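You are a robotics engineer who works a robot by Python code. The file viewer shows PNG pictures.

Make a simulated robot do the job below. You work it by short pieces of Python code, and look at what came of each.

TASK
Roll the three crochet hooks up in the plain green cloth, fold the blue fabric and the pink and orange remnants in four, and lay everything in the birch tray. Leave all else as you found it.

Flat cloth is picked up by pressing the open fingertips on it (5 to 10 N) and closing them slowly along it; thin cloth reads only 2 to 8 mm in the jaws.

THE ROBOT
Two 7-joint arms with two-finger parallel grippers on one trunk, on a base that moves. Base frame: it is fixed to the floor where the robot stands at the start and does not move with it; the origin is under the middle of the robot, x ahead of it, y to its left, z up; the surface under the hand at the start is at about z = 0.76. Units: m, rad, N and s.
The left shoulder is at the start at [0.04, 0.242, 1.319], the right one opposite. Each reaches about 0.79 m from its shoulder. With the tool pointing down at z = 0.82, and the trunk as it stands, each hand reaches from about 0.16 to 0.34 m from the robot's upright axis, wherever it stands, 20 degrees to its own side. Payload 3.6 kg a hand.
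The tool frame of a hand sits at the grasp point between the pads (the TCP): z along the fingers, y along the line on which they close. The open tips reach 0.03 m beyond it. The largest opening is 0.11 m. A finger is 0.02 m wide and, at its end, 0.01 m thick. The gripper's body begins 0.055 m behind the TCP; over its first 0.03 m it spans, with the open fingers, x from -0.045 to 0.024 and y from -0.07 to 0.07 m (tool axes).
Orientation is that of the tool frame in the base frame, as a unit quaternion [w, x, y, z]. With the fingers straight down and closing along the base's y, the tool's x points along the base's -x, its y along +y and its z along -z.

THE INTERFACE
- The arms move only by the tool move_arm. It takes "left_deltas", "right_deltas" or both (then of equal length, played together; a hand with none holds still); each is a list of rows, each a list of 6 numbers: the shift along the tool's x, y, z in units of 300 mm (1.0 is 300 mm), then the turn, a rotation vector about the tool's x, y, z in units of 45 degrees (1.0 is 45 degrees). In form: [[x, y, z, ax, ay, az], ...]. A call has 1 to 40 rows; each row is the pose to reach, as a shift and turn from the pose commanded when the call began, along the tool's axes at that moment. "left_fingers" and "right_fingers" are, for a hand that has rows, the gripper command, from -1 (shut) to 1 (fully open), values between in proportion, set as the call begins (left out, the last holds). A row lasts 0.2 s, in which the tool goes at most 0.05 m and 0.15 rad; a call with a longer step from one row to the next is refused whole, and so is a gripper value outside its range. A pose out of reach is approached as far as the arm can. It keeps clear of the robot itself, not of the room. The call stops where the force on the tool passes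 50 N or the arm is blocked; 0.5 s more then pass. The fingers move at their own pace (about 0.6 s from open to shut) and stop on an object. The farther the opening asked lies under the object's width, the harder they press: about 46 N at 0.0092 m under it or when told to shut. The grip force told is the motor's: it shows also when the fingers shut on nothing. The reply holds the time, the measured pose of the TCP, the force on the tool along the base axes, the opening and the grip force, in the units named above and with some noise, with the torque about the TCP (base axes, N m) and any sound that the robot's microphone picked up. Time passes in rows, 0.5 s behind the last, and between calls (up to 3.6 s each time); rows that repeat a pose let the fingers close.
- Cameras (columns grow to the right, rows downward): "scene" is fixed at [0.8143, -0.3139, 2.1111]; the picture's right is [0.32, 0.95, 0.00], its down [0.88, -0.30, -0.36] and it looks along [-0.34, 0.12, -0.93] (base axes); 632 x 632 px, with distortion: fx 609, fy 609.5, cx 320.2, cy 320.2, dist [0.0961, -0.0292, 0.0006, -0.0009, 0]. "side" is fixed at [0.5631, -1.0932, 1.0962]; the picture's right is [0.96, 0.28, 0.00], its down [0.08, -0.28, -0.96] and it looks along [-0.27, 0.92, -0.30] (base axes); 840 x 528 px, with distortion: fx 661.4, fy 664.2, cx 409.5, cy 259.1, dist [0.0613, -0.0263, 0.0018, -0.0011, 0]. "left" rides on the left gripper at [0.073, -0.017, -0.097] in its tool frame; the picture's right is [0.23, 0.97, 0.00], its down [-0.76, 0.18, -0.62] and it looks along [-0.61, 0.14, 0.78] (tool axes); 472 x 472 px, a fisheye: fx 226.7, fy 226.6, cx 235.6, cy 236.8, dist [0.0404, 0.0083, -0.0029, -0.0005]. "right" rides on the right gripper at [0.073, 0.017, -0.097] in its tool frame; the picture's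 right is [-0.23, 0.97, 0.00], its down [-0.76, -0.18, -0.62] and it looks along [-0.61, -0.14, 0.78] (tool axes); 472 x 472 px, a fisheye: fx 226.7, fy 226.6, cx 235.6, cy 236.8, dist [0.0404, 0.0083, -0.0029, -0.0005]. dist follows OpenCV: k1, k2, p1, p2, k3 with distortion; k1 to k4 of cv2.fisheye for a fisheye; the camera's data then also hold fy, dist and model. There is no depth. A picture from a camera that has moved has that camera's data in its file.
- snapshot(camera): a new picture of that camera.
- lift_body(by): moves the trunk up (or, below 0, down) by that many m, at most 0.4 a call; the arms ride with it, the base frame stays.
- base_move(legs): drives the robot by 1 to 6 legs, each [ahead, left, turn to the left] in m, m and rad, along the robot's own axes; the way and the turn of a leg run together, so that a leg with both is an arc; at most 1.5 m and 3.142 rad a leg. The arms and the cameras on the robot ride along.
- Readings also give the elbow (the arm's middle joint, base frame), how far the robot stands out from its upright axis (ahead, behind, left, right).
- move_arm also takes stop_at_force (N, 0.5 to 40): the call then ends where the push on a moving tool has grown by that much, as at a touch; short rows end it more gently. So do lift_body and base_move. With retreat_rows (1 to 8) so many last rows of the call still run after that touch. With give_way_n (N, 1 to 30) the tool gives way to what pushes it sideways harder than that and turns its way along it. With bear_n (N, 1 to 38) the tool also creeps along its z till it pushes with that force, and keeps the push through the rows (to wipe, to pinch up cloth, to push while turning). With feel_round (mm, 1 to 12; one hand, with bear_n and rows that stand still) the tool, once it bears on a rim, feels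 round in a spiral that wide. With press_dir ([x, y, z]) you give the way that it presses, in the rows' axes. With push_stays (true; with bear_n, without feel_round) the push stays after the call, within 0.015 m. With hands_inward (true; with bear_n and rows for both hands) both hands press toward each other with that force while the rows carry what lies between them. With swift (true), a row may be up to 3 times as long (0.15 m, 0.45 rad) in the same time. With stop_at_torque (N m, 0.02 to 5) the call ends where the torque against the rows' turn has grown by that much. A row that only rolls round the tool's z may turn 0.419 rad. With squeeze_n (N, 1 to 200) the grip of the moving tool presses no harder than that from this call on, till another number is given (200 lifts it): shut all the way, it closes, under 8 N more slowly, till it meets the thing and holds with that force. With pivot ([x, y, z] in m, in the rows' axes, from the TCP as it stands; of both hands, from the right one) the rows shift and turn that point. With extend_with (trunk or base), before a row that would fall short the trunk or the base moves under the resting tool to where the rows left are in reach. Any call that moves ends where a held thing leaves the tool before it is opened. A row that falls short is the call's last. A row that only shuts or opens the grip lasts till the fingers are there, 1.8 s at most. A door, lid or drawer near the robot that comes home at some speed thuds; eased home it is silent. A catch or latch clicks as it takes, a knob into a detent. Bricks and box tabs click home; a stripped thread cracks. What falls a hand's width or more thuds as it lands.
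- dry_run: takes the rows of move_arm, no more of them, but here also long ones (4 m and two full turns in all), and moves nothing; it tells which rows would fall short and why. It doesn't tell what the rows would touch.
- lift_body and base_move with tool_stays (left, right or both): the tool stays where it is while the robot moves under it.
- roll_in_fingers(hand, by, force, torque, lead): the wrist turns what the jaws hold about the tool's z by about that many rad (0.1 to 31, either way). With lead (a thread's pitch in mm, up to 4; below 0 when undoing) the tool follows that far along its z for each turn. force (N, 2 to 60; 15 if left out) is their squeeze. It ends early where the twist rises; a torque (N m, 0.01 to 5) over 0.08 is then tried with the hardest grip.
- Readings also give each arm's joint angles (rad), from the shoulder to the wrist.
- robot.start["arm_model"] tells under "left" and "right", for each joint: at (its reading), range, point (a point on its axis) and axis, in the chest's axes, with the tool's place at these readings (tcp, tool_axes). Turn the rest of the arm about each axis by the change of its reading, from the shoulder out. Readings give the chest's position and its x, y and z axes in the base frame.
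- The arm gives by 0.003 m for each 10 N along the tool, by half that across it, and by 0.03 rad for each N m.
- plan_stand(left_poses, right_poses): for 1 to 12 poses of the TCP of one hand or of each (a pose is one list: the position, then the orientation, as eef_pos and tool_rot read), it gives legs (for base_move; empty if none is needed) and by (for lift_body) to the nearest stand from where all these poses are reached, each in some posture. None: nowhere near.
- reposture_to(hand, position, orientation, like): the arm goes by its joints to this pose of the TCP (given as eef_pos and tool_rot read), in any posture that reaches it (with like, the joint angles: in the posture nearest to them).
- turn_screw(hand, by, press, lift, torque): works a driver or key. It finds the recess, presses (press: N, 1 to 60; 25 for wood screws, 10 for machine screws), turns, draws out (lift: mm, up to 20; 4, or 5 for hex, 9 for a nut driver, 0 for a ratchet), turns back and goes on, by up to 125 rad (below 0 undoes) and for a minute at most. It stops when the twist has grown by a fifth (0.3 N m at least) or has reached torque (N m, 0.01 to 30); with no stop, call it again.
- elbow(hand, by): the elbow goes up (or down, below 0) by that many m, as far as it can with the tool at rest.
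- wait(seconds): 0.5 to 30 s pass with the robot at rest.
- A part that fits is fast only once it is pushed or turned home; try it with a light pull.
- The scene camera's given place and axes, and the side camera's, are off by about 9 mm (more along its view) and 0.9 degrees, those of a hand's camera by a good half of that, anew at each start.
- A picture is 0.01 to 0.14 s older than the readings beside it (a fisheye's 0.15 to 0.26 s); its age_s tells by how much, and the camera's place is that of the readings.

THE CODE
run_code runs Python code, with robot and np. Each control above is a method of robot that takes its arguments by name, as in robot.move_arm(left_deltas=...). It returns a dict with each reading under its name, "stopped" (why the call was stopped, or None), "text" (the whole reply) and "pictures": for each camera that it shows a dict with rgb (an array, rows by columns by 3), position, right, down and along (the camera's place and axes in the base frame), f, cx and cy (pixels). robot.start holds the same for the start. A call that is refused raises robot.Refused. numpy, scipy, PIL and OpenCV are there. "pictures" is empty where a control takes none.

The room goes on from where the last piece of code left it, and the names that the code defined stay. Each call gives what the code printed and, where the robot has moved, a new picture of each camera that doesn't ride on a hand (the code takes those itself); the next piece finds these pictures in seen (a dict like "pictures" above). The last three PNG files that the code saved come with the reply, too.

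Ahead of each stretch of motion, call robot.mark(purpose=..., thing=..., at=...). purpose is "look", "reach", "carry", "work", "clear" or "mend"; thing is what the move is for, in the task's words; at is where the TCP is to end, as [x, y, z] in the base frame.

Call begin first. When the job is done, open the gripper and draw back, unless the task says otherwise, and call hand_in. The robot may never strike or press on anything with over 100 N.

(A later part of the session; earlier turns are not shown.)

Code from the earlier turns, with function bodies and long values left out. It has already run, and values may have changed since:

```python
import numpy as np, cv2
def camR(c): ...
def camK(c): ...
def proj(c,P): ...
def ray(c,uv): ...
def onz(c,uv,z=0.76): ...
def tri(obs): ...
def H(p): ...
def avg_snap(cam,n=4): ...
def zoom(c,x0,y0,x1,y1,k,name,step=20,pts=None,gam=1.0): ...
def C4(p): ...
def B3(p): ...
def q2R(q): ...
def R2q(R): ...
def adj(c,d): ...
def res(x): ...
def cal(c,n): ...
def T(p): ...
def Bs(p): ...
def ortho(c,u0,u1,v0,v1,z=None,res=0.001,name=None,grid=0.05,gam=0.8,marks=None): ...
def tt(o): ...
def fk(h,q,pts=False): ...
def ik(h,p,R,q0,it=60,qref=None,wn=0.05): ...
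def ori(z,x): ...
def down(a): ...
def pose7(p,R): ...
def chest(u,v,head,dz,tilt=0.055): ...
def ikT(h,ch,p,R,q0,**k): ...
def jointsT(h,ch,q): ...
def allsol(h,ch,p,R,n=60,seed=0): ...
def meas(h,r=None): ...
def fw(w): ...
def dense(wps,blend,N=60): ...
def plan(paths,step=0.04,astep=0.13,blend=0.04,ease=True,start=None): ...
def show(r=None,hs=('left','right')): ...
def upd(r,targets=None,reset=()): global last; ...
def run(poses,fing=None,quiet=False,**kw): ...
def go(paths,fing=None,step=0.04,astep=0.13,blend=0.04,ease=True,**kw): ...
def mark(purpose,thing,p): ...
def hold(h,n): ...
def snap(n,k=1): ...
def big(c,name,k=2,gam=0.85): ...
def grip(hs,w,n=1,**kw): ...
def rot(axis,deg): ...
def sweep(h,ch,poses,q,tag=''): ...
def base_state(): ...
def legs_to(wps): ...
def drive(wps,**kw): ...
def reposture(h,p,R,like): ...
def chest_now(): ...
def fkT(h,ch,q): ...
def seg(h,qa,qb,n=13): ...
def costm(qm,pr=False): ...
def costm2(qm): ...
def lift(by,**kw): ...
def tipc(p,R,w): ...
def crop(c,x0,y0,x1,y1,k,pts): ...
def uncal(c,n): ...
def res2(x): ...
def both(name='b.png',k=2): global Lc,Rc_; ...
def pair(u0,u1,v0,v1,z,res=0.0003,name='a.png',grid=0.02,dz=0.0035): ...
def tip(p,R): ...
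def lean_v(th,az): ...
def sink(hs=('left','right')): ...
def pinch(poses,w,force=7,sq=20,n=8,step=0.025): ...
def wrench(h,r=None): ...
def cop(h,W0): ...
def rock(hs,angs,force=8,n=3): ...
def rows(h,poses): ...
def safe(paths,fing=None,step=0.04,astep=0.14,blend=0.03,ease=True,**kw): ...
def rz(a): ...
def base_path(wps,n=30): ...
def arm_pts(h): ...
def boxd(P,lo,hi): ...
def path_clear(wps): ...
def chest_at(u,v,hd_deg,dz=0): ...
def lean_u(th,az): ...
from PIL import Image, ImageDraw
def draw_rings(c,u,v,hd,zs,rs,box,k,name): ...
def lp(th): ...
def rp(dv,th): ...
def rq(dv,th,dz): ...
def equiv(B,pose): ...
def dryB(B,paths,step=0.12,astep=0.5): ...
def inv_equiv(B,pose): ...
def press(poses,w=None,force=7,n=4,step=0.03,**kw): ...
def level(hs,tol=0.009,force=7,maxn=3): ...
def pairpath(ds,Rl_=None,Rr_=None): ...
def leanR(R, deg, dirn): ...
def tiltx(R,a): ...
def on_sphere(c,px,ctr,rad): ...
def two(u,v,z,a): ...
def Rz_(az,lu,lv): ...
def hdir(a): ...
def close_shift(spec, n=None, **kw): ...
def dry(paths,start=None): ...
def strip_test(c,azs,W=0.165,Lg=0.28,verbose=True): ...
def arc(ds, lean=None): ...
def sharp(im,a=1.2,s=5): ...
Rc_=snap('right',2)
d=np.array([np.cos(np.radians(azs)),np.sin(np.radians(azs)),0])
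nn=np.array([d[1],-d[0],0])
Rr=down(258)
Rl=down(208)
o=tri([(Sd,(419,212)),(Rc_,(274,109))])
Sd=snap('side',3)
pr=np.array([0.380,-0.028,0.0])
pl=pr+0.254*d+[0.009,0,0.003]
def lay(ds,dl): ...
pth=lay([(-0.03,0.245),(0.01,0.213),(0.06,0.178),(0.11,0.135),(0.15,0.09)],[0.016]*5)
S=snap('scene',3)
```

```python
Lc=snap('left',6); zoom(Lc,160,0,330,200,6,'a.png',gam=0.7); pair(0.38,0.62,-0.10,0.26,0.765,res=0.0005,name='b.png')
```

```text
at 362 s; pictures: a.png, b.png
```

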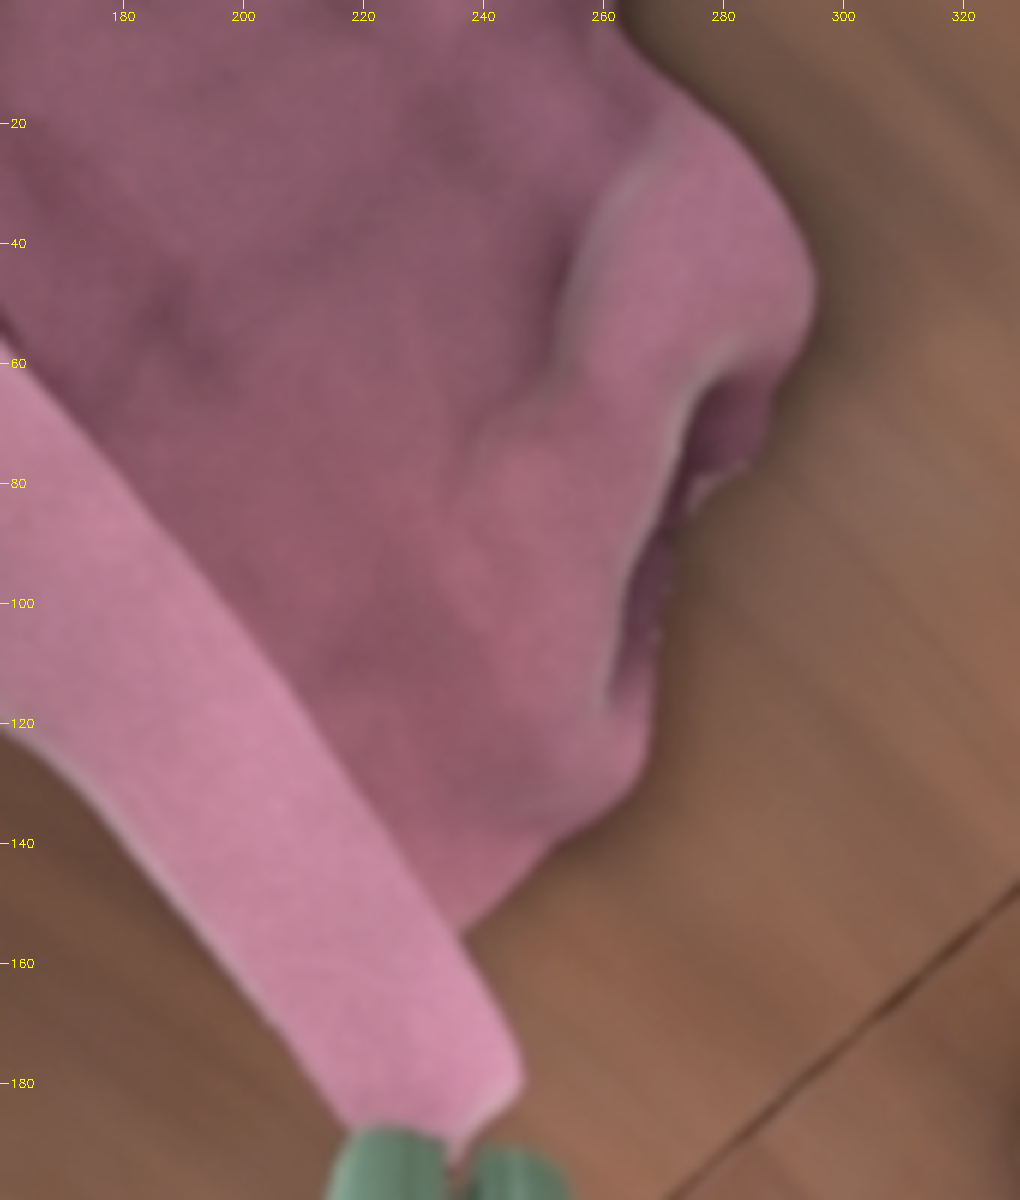

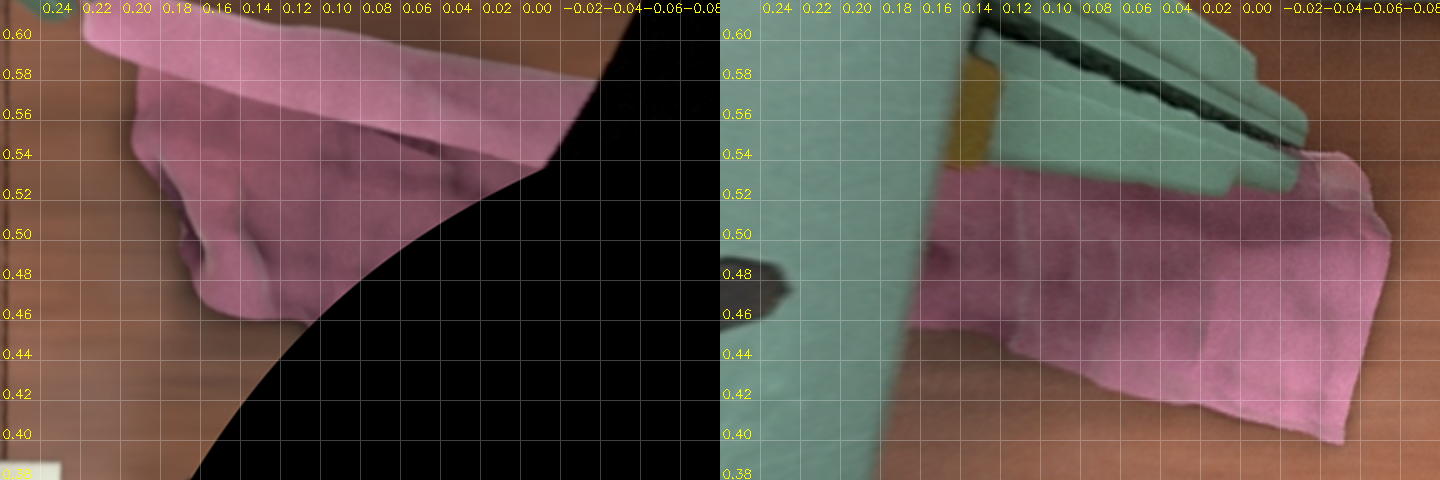

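```python
def lay2(ds):
    # (x_right,h_right,x_left,h_left,az_left)
    return {'left':[(pl+xl*nn+[0,0,0.79+hl],down(a)) for xr,hr,xl,hl,a in ds],'right':[(pr+xr*nn+[0,0,0.79+hr],Rr) for xr,hr,xl,hl,a in ds]}
pth=lay2([(0.14,0.17,0.14,0.19,225),(0.10,0.24,0.10,0.265,245),(0.03,0.245,0.03,0.272,252),(-0.03,0.232,-0.035,0.260,252)])
mark('mend','pink remnant',pth['left'][-1][0])
r=safe(pth,step=0.028,blend=0.035)
both('b.png'); S=snap('scene',3); zoom(S,290,240,470,420,5,'a.png',gam=0.9)
```

```text
t 364.4 stopped: None
  left p [0.4072 0.2276 1.0531] z [-0.001  0.001 -1.   ] x [-0.315 -0.949 -0.001] w 0.0016 g 19.5 F [-0.4 -0.4  0.3] q [ 2.61  0.46 -2.32  2.36  2.36 -1.06  3.  ] el [0.36 0.46 1.41]
  right p [ 0.3505 -0.0221  1.0225] z [ 0.002 -0.004 -1.   ] x [-0.207 -0.978  0.004] w 0.0018 g 18.8 F [0.5 0.6 0.7] q [ 1.52  0.61 -1.31  2.5   2.4  -2.24  1.27] el [ 0.39 -0.3   1.15]
   left joints allow a turn about the tool's z of: [6.283, -0.349] | right joints allow a turn about the tool's z of: [2.967, -4.712]
at 366 s; pictures: scene, side, b.png, a.png
```

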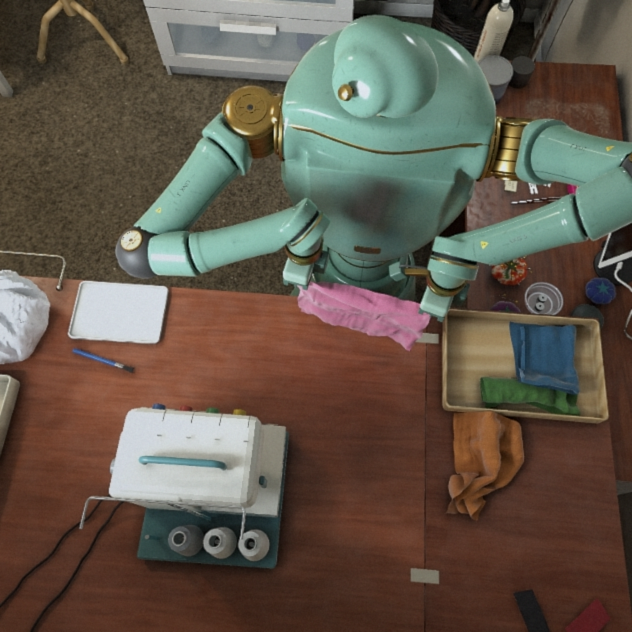

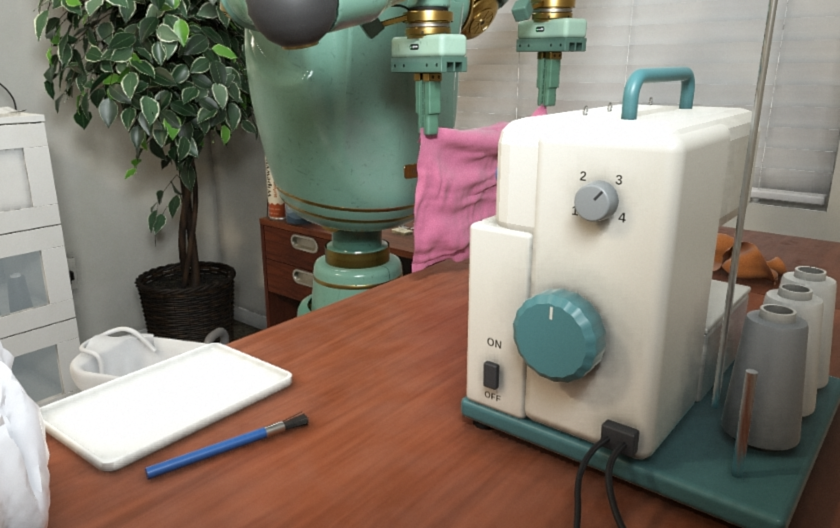

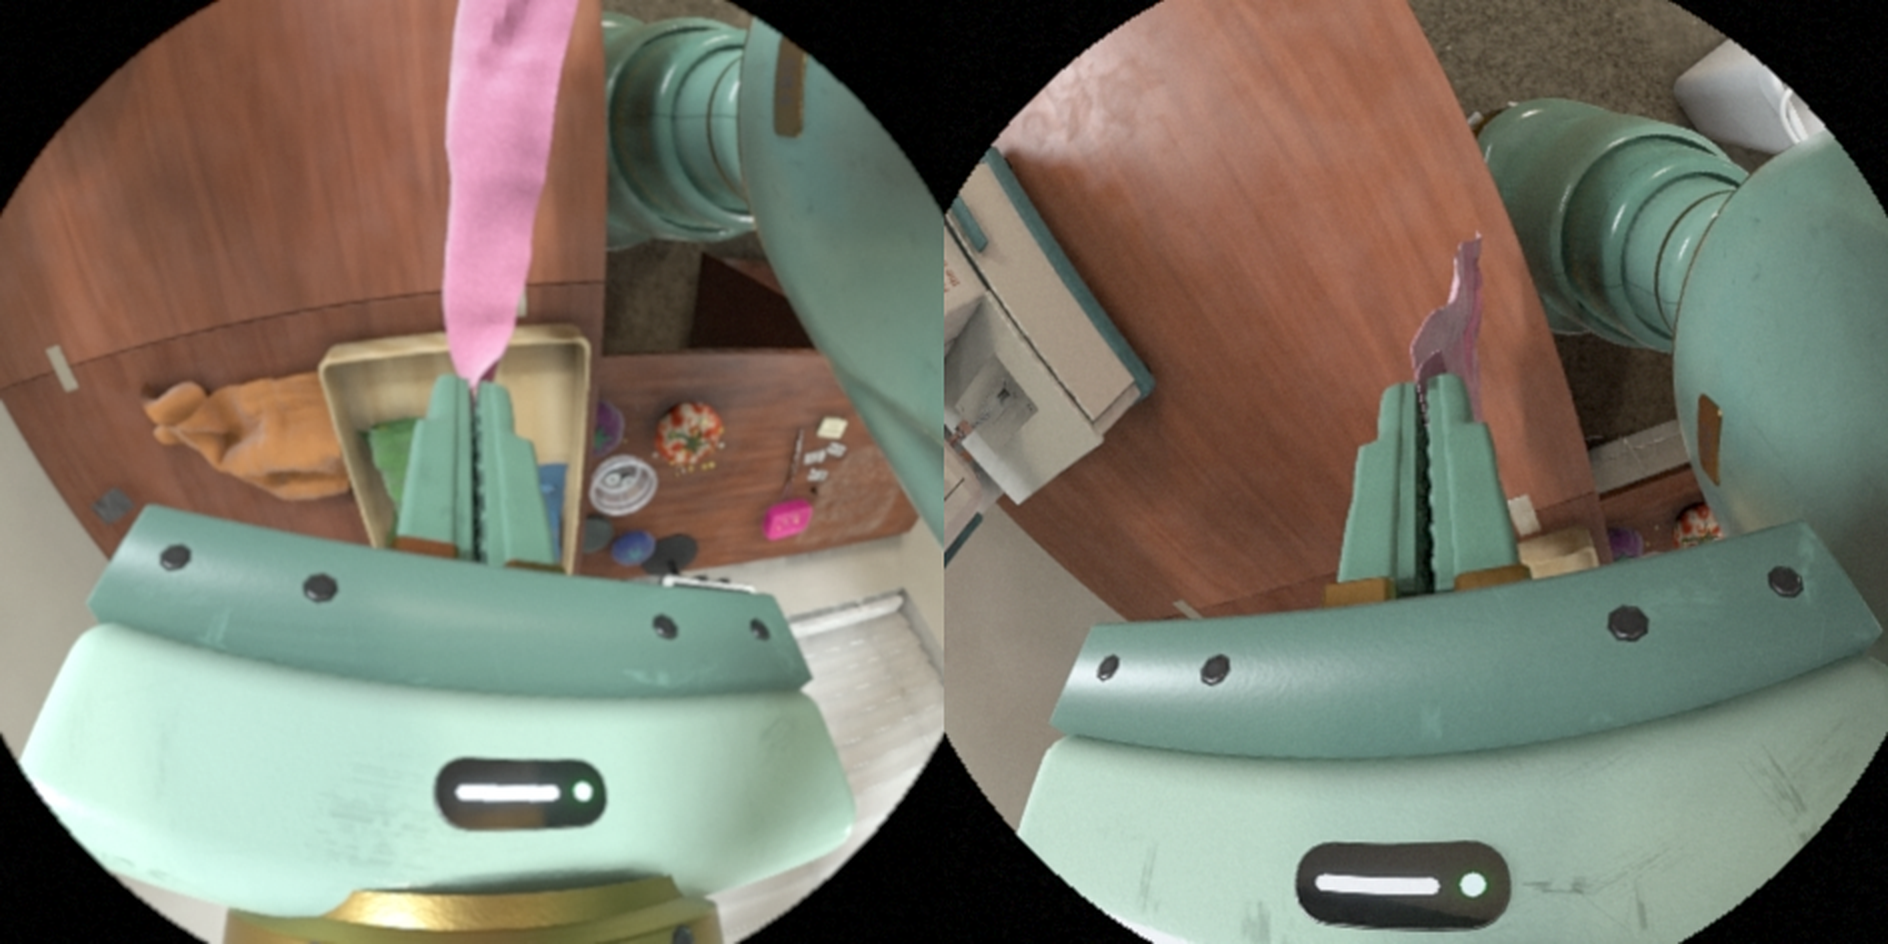

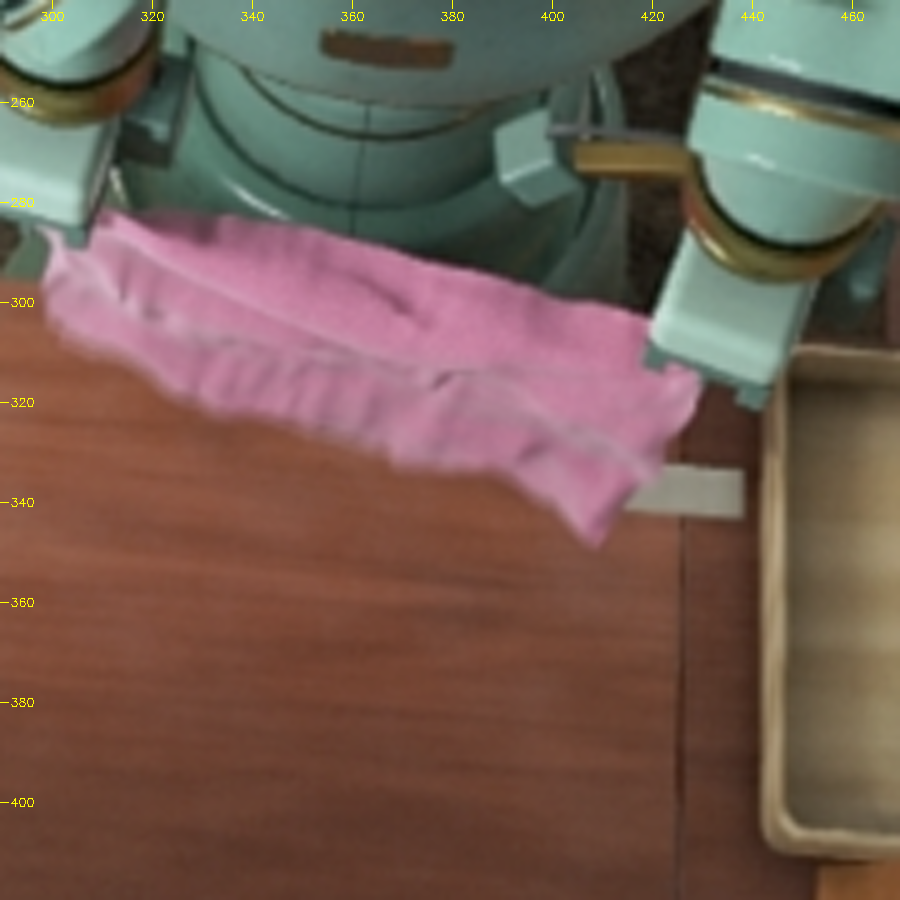

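```python
pth=lay2([(-0.02,0.219,-0.025,0.246,250),(0.03,0.205,0.03,0.231,248),(0.075,0.190,0.085,0.214,245)])
mark('work','pink remnant',pth['left'][-1][0])
r=safe(pth,step=0.02,blend=0.015)
both('b.png'); S=snap('scene',3); zoom(S,290,260,470,440,5,'a.png',gam=0.9)
```

```text
t 367.8 stopped: None
  left p [0.5255 0.2025 1.0068] z [ 0.001 -0.001 -1.   ] x [-0.42  -0.907  0.001] w 0.0016 g 19.2 F [-0.1 -0.1  0. ] q [ 2.3   0.36 -2.31  1.9   2.33 -1.14  2.69] el [0.42 0.43 1.35]
  right p [ 0.4528 -0.0438  0.9799] z [ 0.001  0.002 -1.   ] x [-0.21  -0.978 -0.002] w 0.0018 g 18.7 F [-0.   0.6  0.4] q [ 1.28  0.65 -1.19  2.17  2.22 -2.34  0.88] el [ 0.37 -0.31  1.1 ]
   left joints allow a turn about the tool's z of: [6.283, -0.524] | right joints allow a turn about the tool's z of: [2.443, -4.189]
at 368 s; pictures: scene, side, b.png, a.png
```

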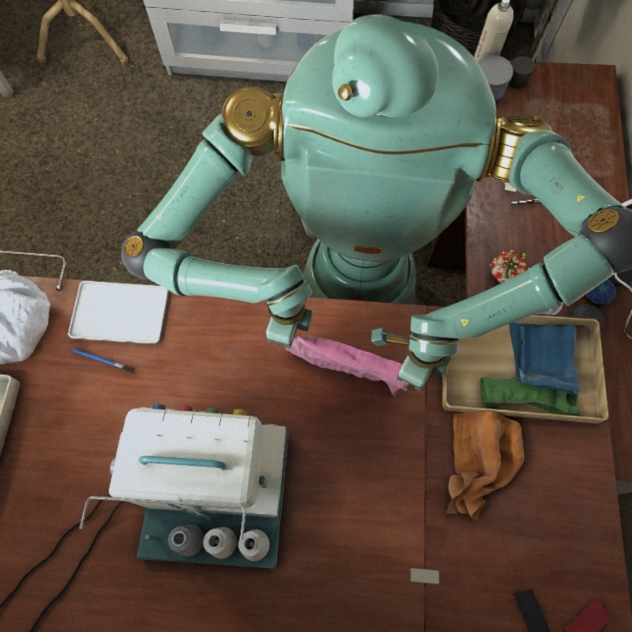

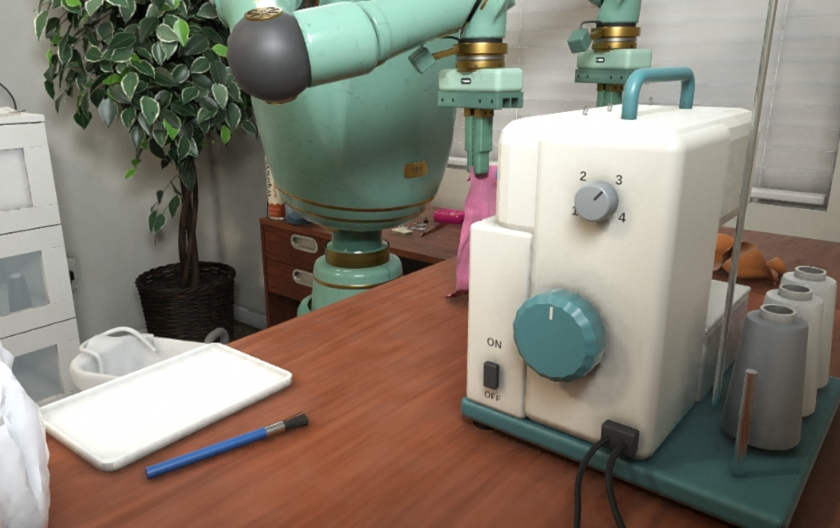

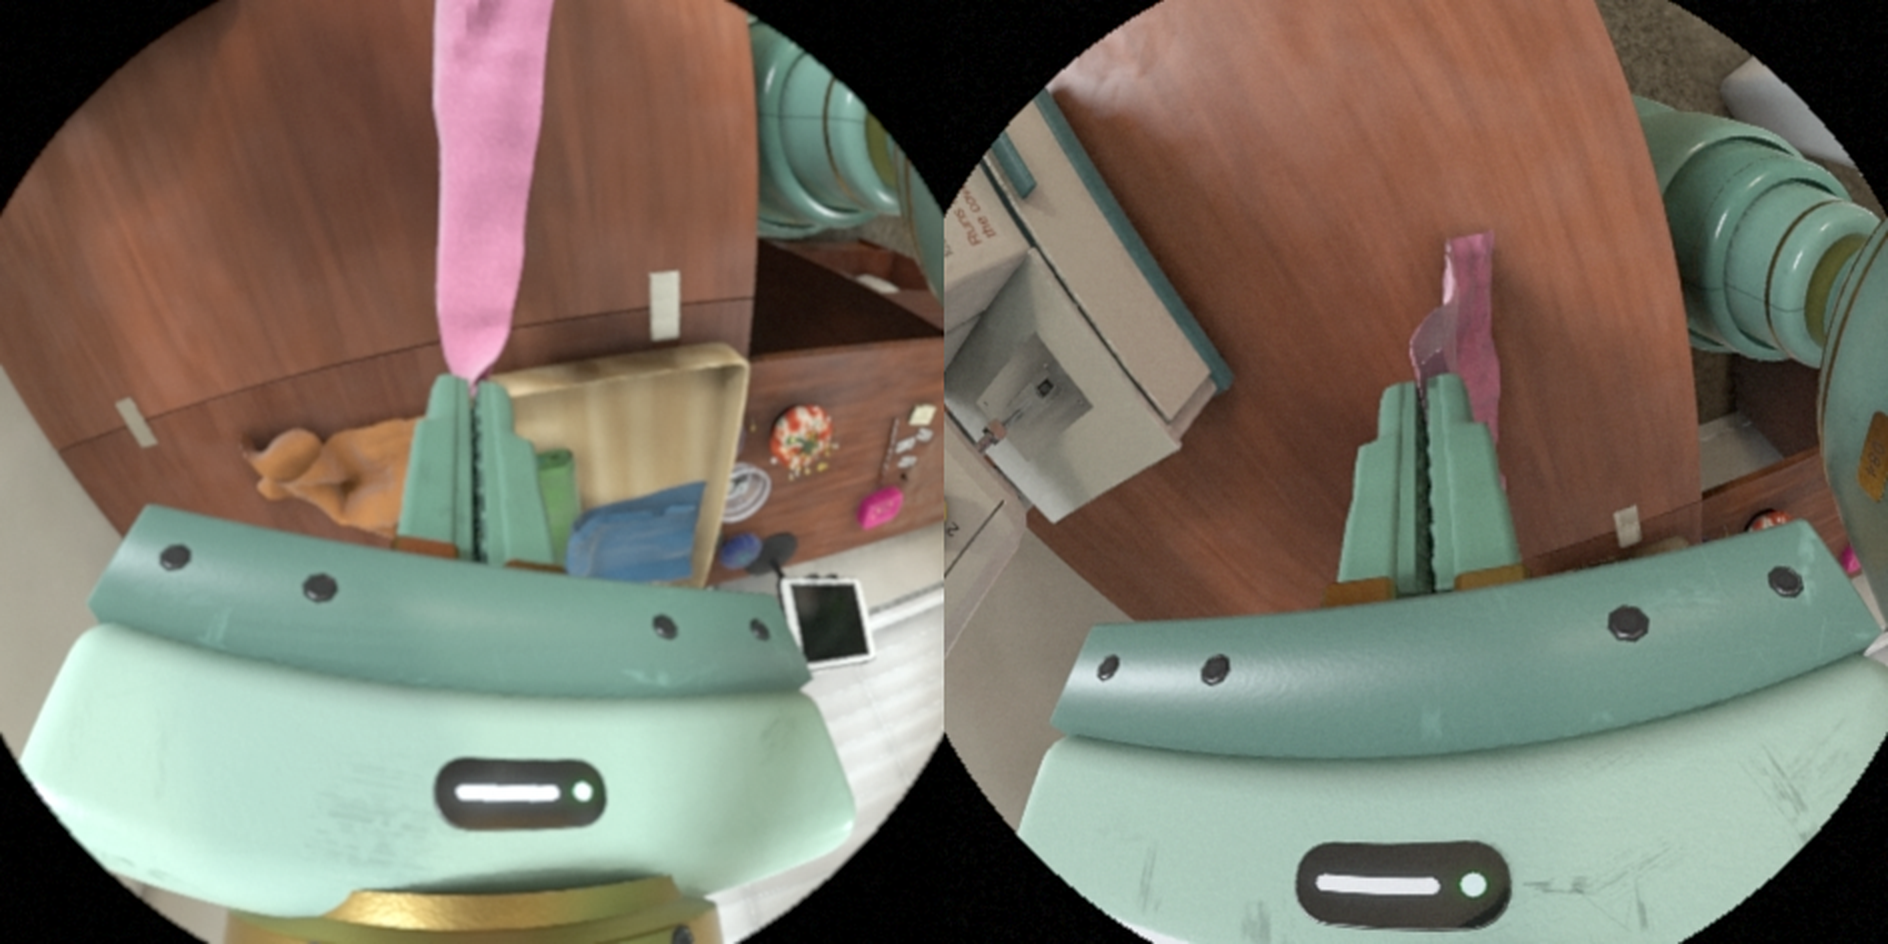

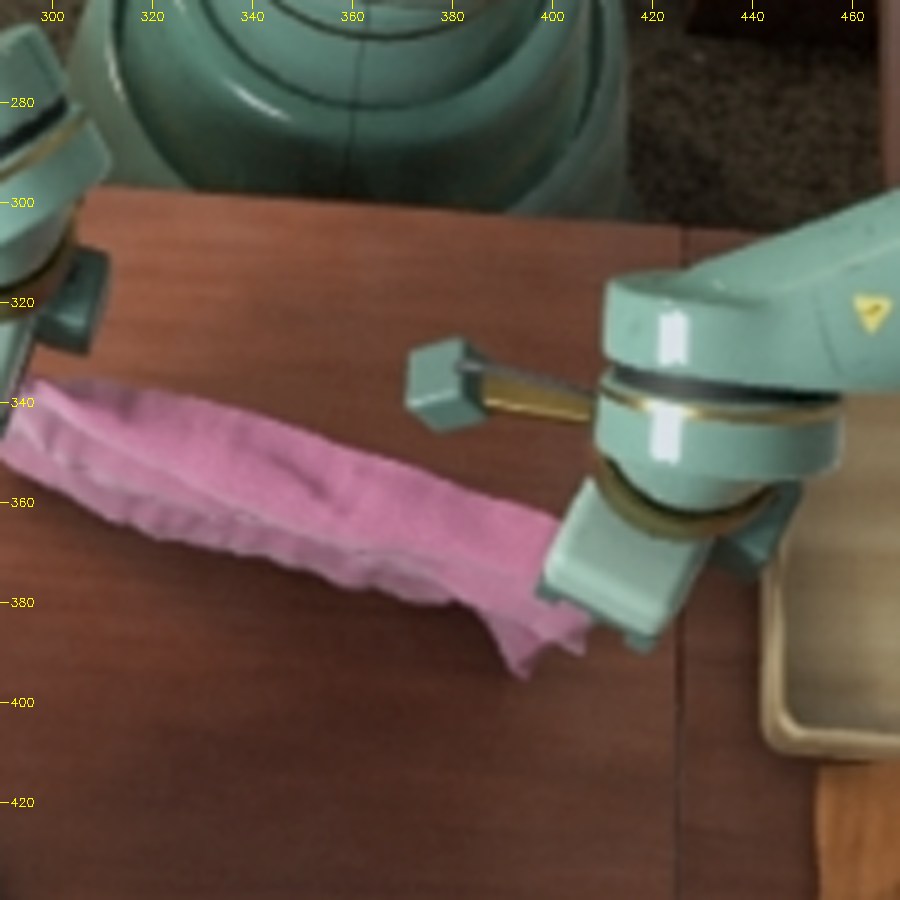

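```python
S=snap('scene',16); zoom(S,355,355,425,415,14,'a.png',gam=0.8)
for z in (0.765,0.78,0.80): print(z,[T(onz(S,px,z))[0].round(3) for px in [(394,395),(406,390),(381,380)]])
Rc_=snap('right',8); zoom(Rc_,220,100,300,270,7,'b.png',gam=0.8)
```

```text
0.765 [array([0.516, 0.188, 0.765]), array([0.503, 0.215, 0.765]), array([0.483, 0.158, 0.765])]
0.78 [array([0.52 , 0.187, 0.78 ]), array([0.507, 0.213, 0.78 ]), array([0.488, 0.156, 0.78 ])]
0.8 [array([0.525, 0.184, 0.8  ]), array([0.512, 0.211, 0.8  ]), array([0.493, 0.154, 0.8  ])]
at 368 s; pictures: a.png, b.png
```

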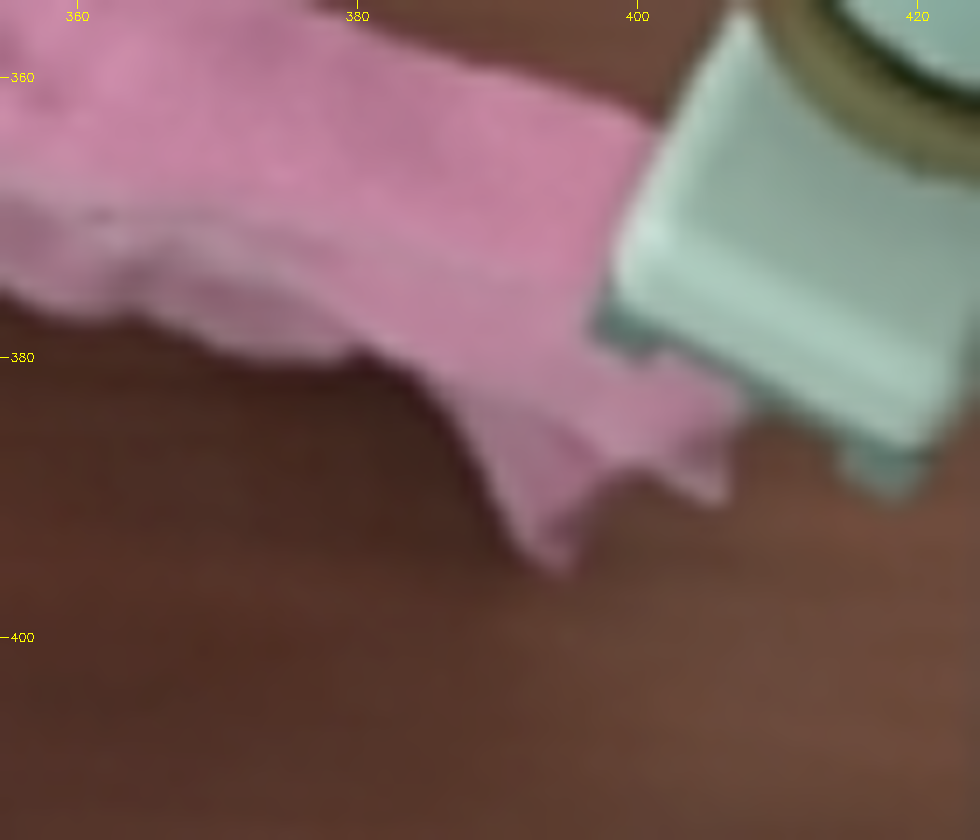

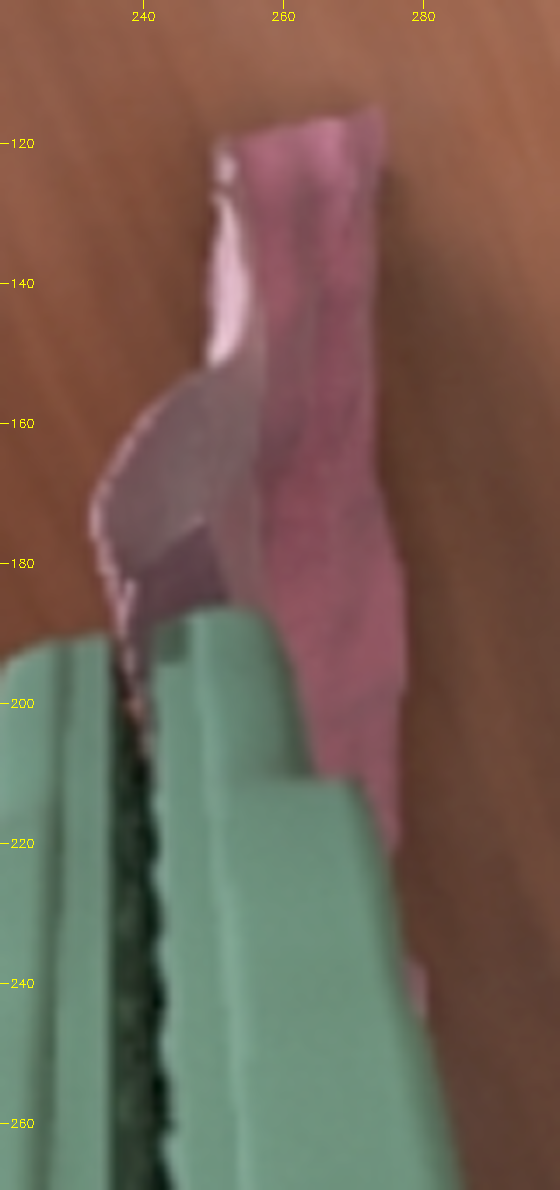

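```python
pl=pl-0.065*d; pr=pr-0.065*d
pth=lay2([(0.078,0.178,0.09,0.196,243)])
r=safe(pth,step=0.018)
both('b.png'); S=snap('scene',8); zoom(S,260,320,420,420,7,'a.png',gam=0.8)
```

```text
t 369.6 stopped: None
  left p [0.516  0.1374 0.9893] z [-0.005  0.006 -1.   ] x [-0.449 -0.893 -0.003] w 0.0016 g 19.3 F [-0.4 -0.2  0.1] q [ 2.24  0.17 -2.26  1.8   2.35 -1.12  2.75] el [0.44 0.37 1.34]
  right p [ 0.4423 -0.1083  0.9679] z [ 0.002 -0.001 -1.   ] x [-0.21  -0.978  0.001] w 0.0018 g 18.7 F [0.5 0.8 0.1] q [ 1.15  0.85 -1.07  2.25  2.18 -2.33  0.72] el [ 0.32 -0.36  1.09]
   left joints allow a turn about the tool's z of: [6.283, -0.698] | right joints allow a turn about the tool's z of: [2.443, -4.014]
at 370 s; pictures: scene, side, b.png, a.png
```

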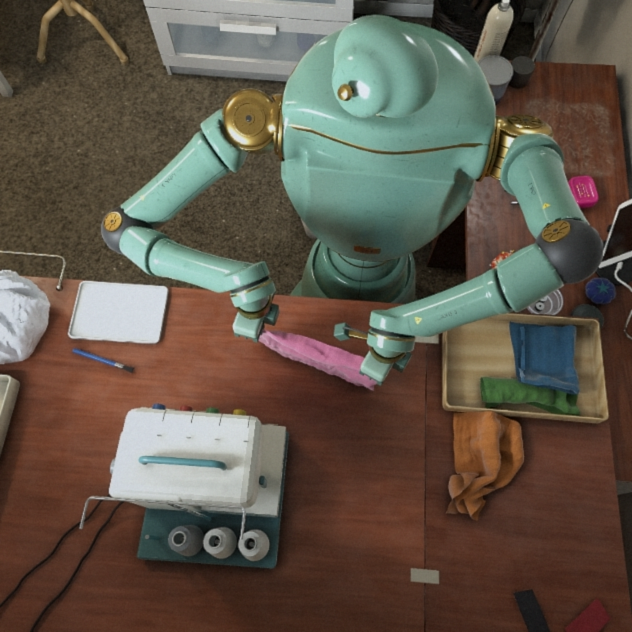

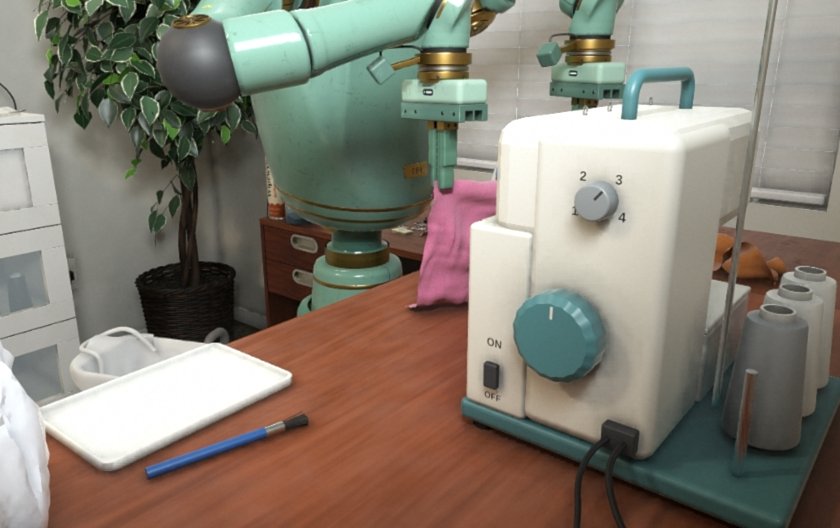

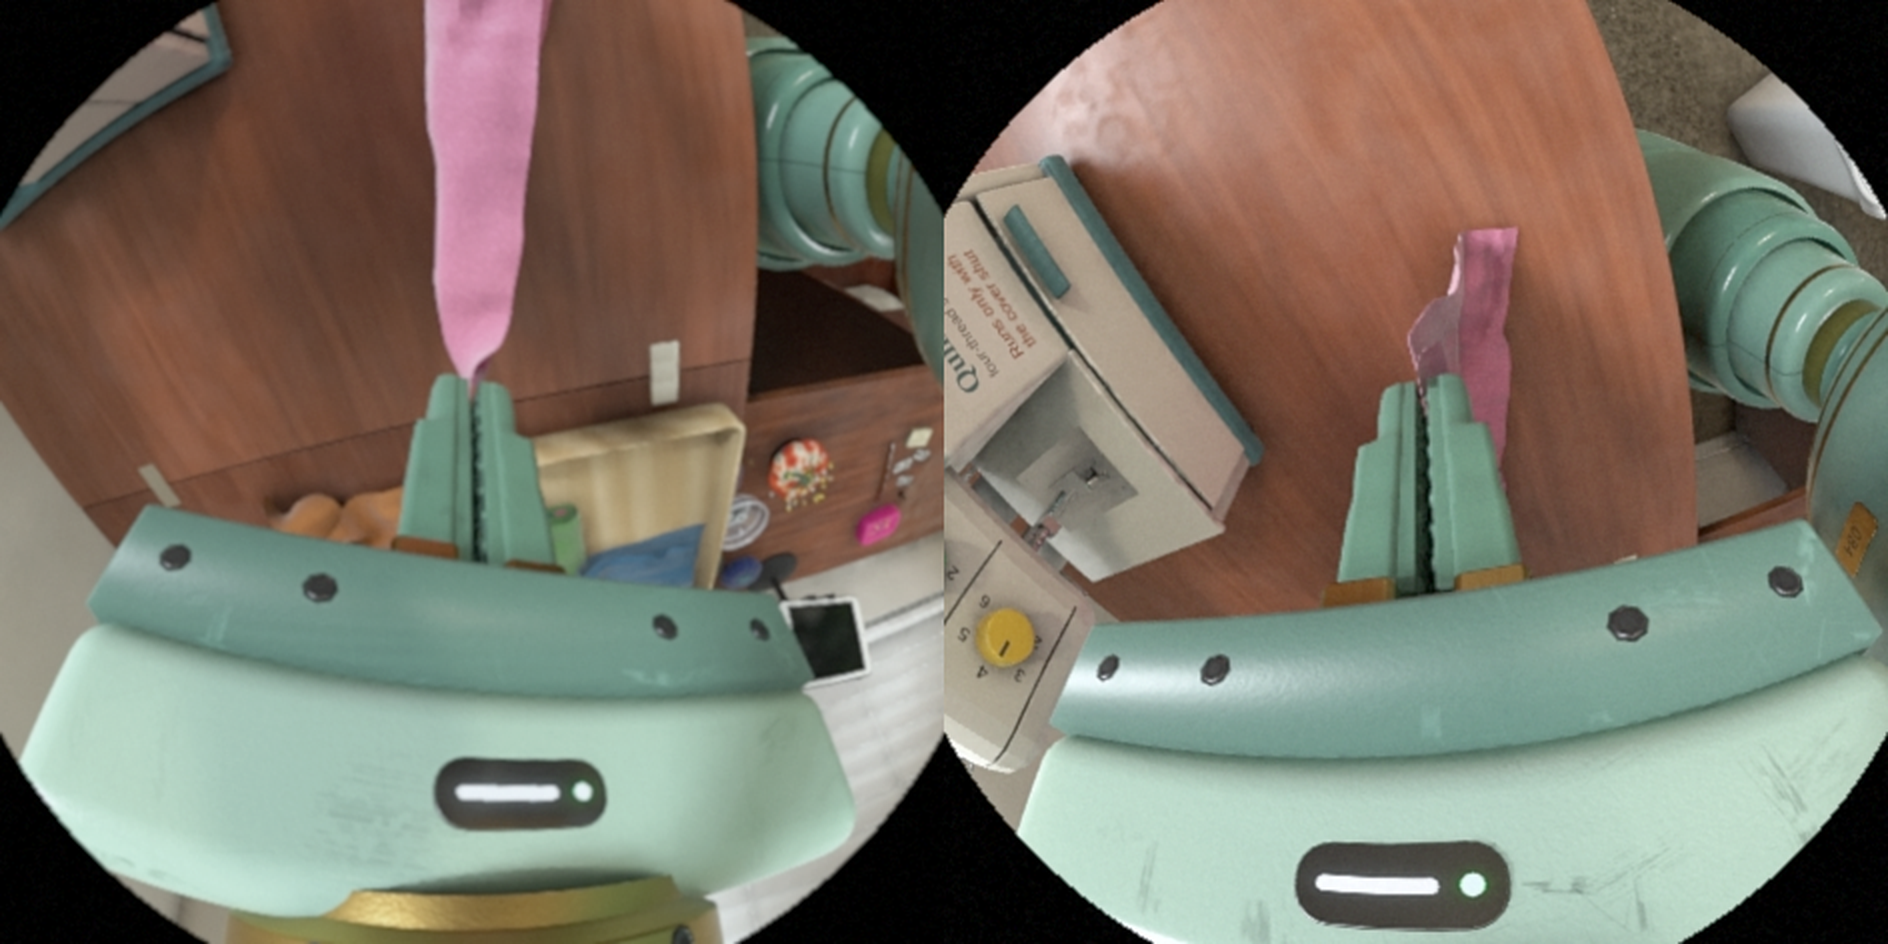

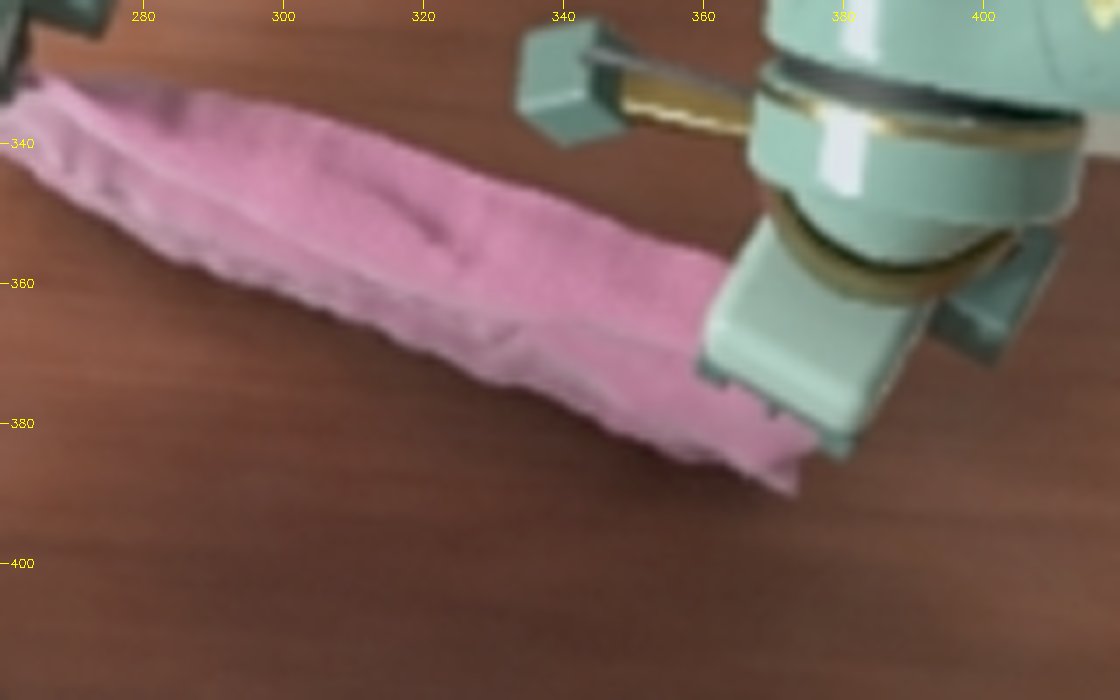

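```python
pth=lay2([(0.112,0.14,0.13,0.157,240),(0.145,0.09,0.165,0.105,235)])
r=safe(pth,step=0.02,blend=0.02)
both('b.png'); S=snap('scene',3); ortho(S,0.28,0.68,-0.2,0.30,z=0.765,res=0.0005,name='a.png')
```

```text
t 371.4 stopped: None
  left p [0.5896 0.1226 0.8981] z [-0.001 -0.006 -1.   ] x [-0.575 -0.818  0.005] w 0.0016 g 19.1 F [ 0.1 -0.3  0.5] q [ 1.9   0.09 -2.23  1.39  2.25 -1.16  2.44] el [0.47 0.34 1.24]
  right p [ 0.5087 -0.1211  0.8798] z [-0.002  0.001 -1.   ] x [-0.206 -0.979 -0.001] w 0.0018 g 18.6 F [0.4 0.7 0.6] q [ 0.89  0.7  -0.93  1.9   1.82 -2.24  0.32] el [ 0.31 -0.33  1.02]
   left joints allow a turn about the tool's z of: [5.76, -0.698] | right joints allow a turn about the tool's z of: [2.793, -3.491]
at 372 s; pictures: scene, side, b.png, a.png
```

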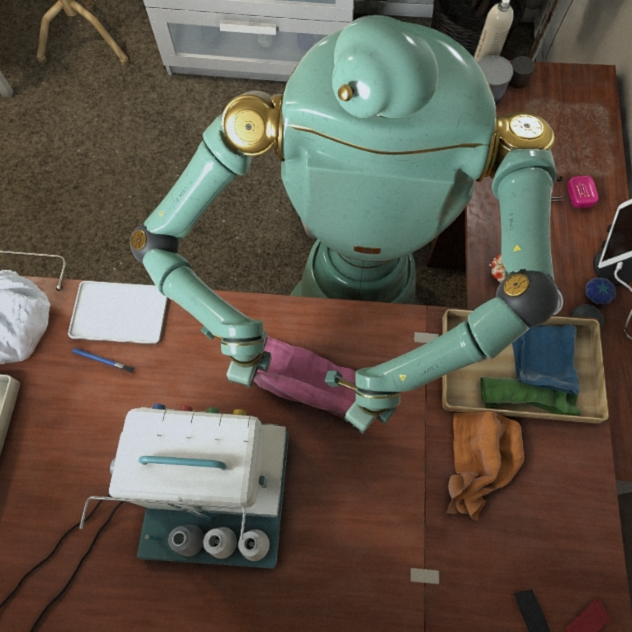

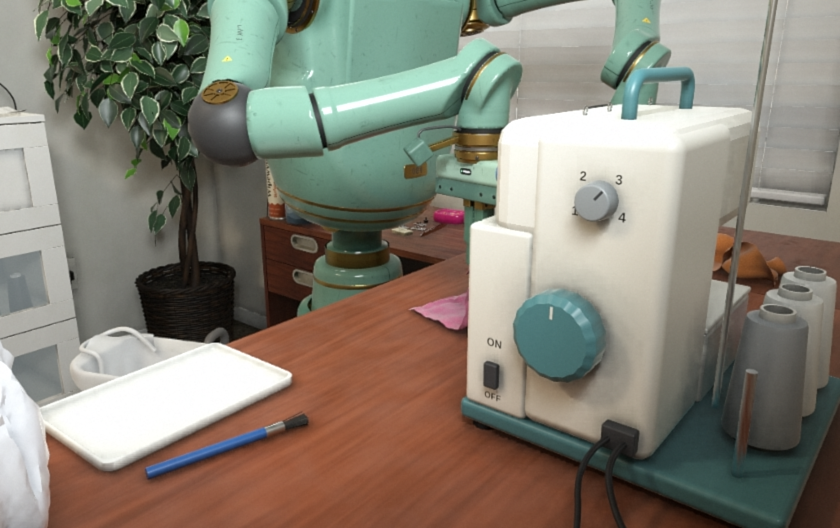

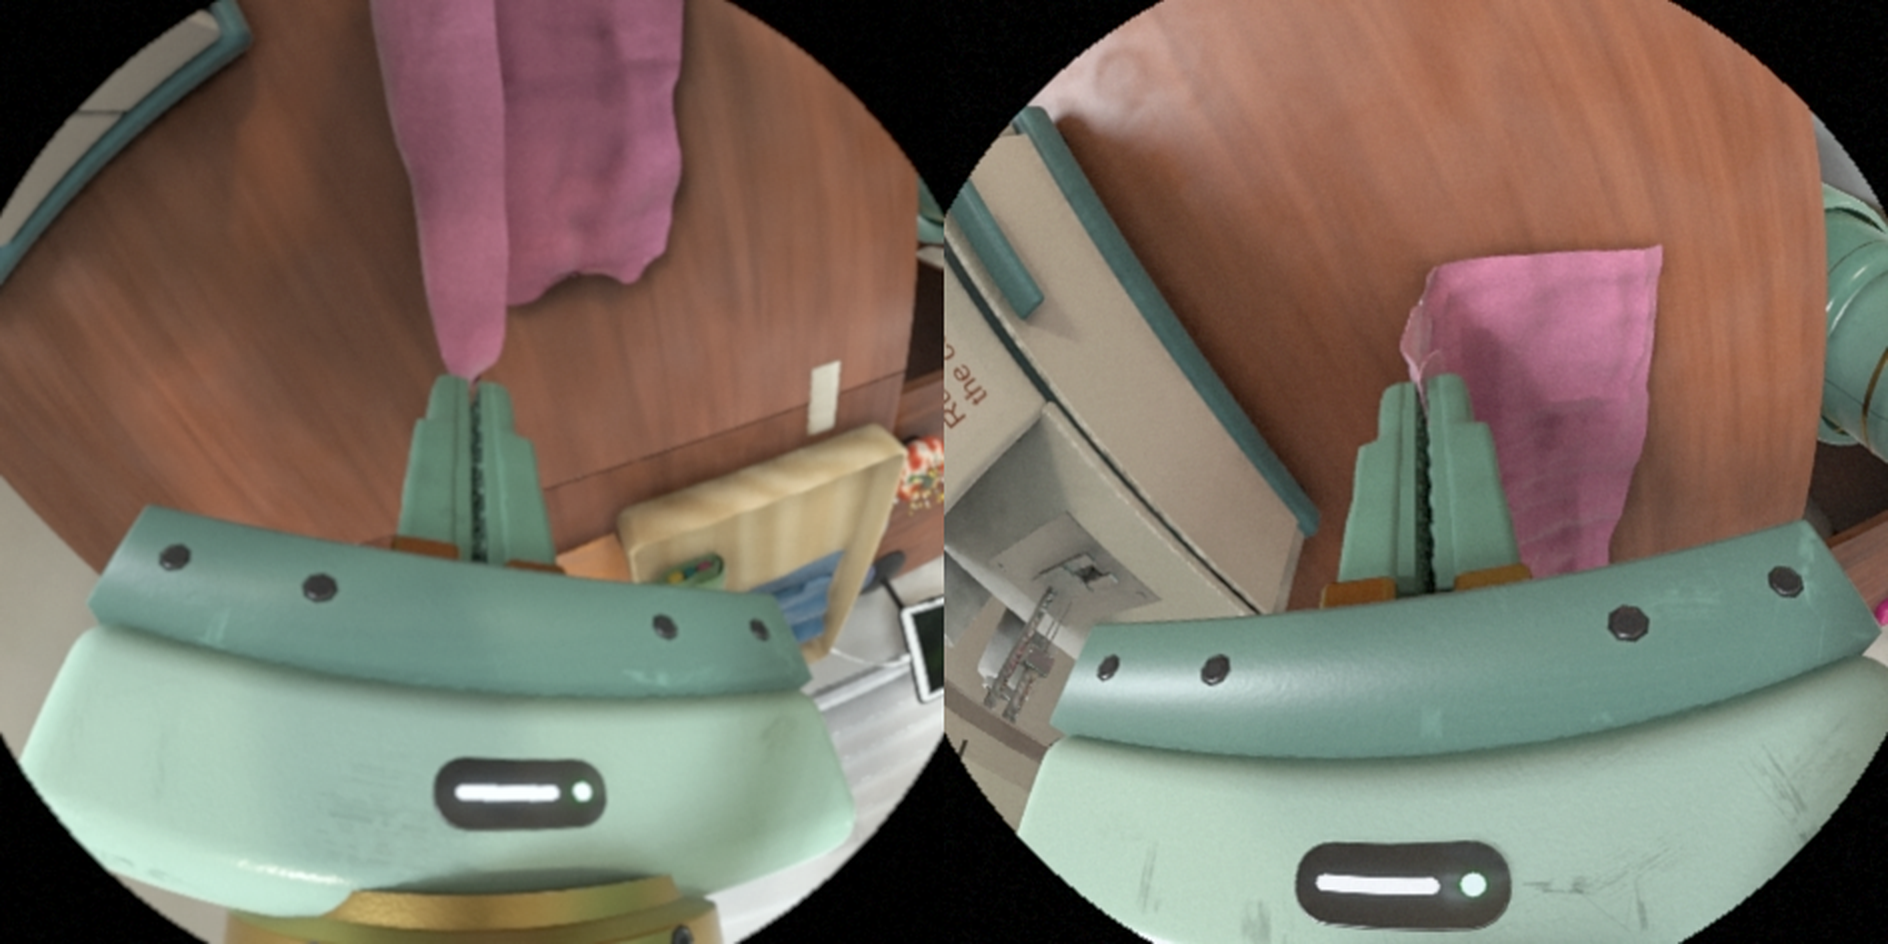

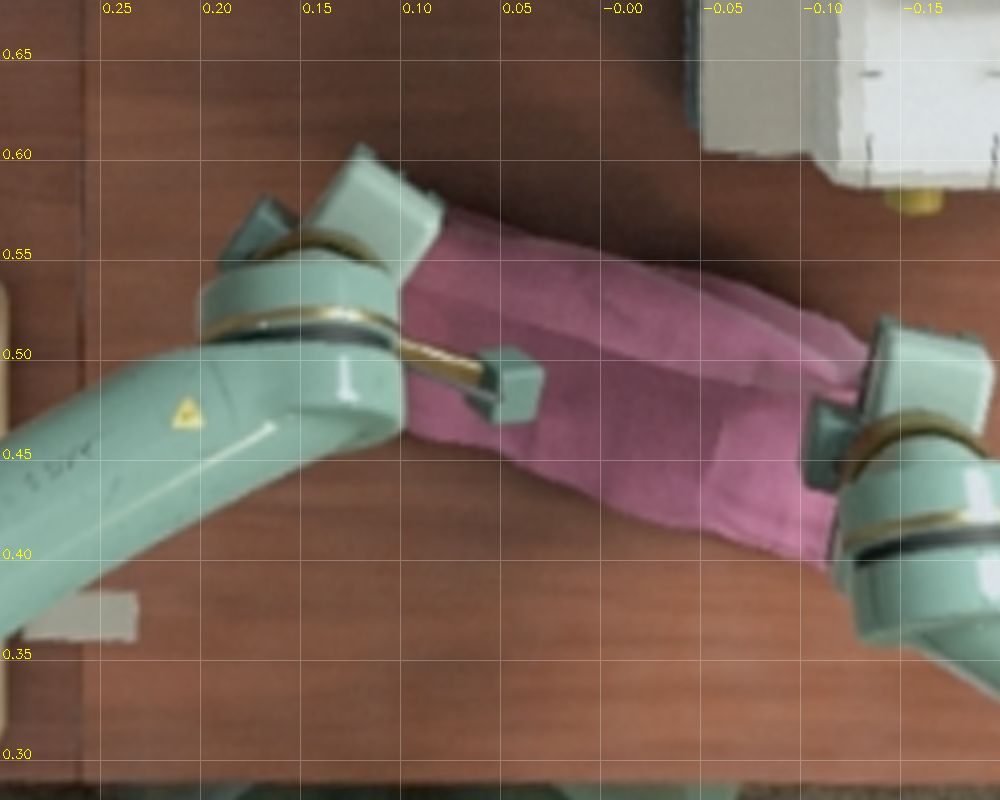

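```python
Lc=snap('left',8); zoom(Lc,230,50,360,180,8,'a.png',gam=0.7)
a=ortho(Lc,0.44,0.64,0.0,0.20,z=0.767,res=0.0003,grid=0.02,gam=0.7); b=ortho(Rc_,0.36,0.56,-0.18,0.02,z=0.763,res=0.0003,grid=0.02)
Image.fromarray(np.hstack([a,b])).save('b.png')
```

```text
at 372 s; pictures: a.png, b.png
```

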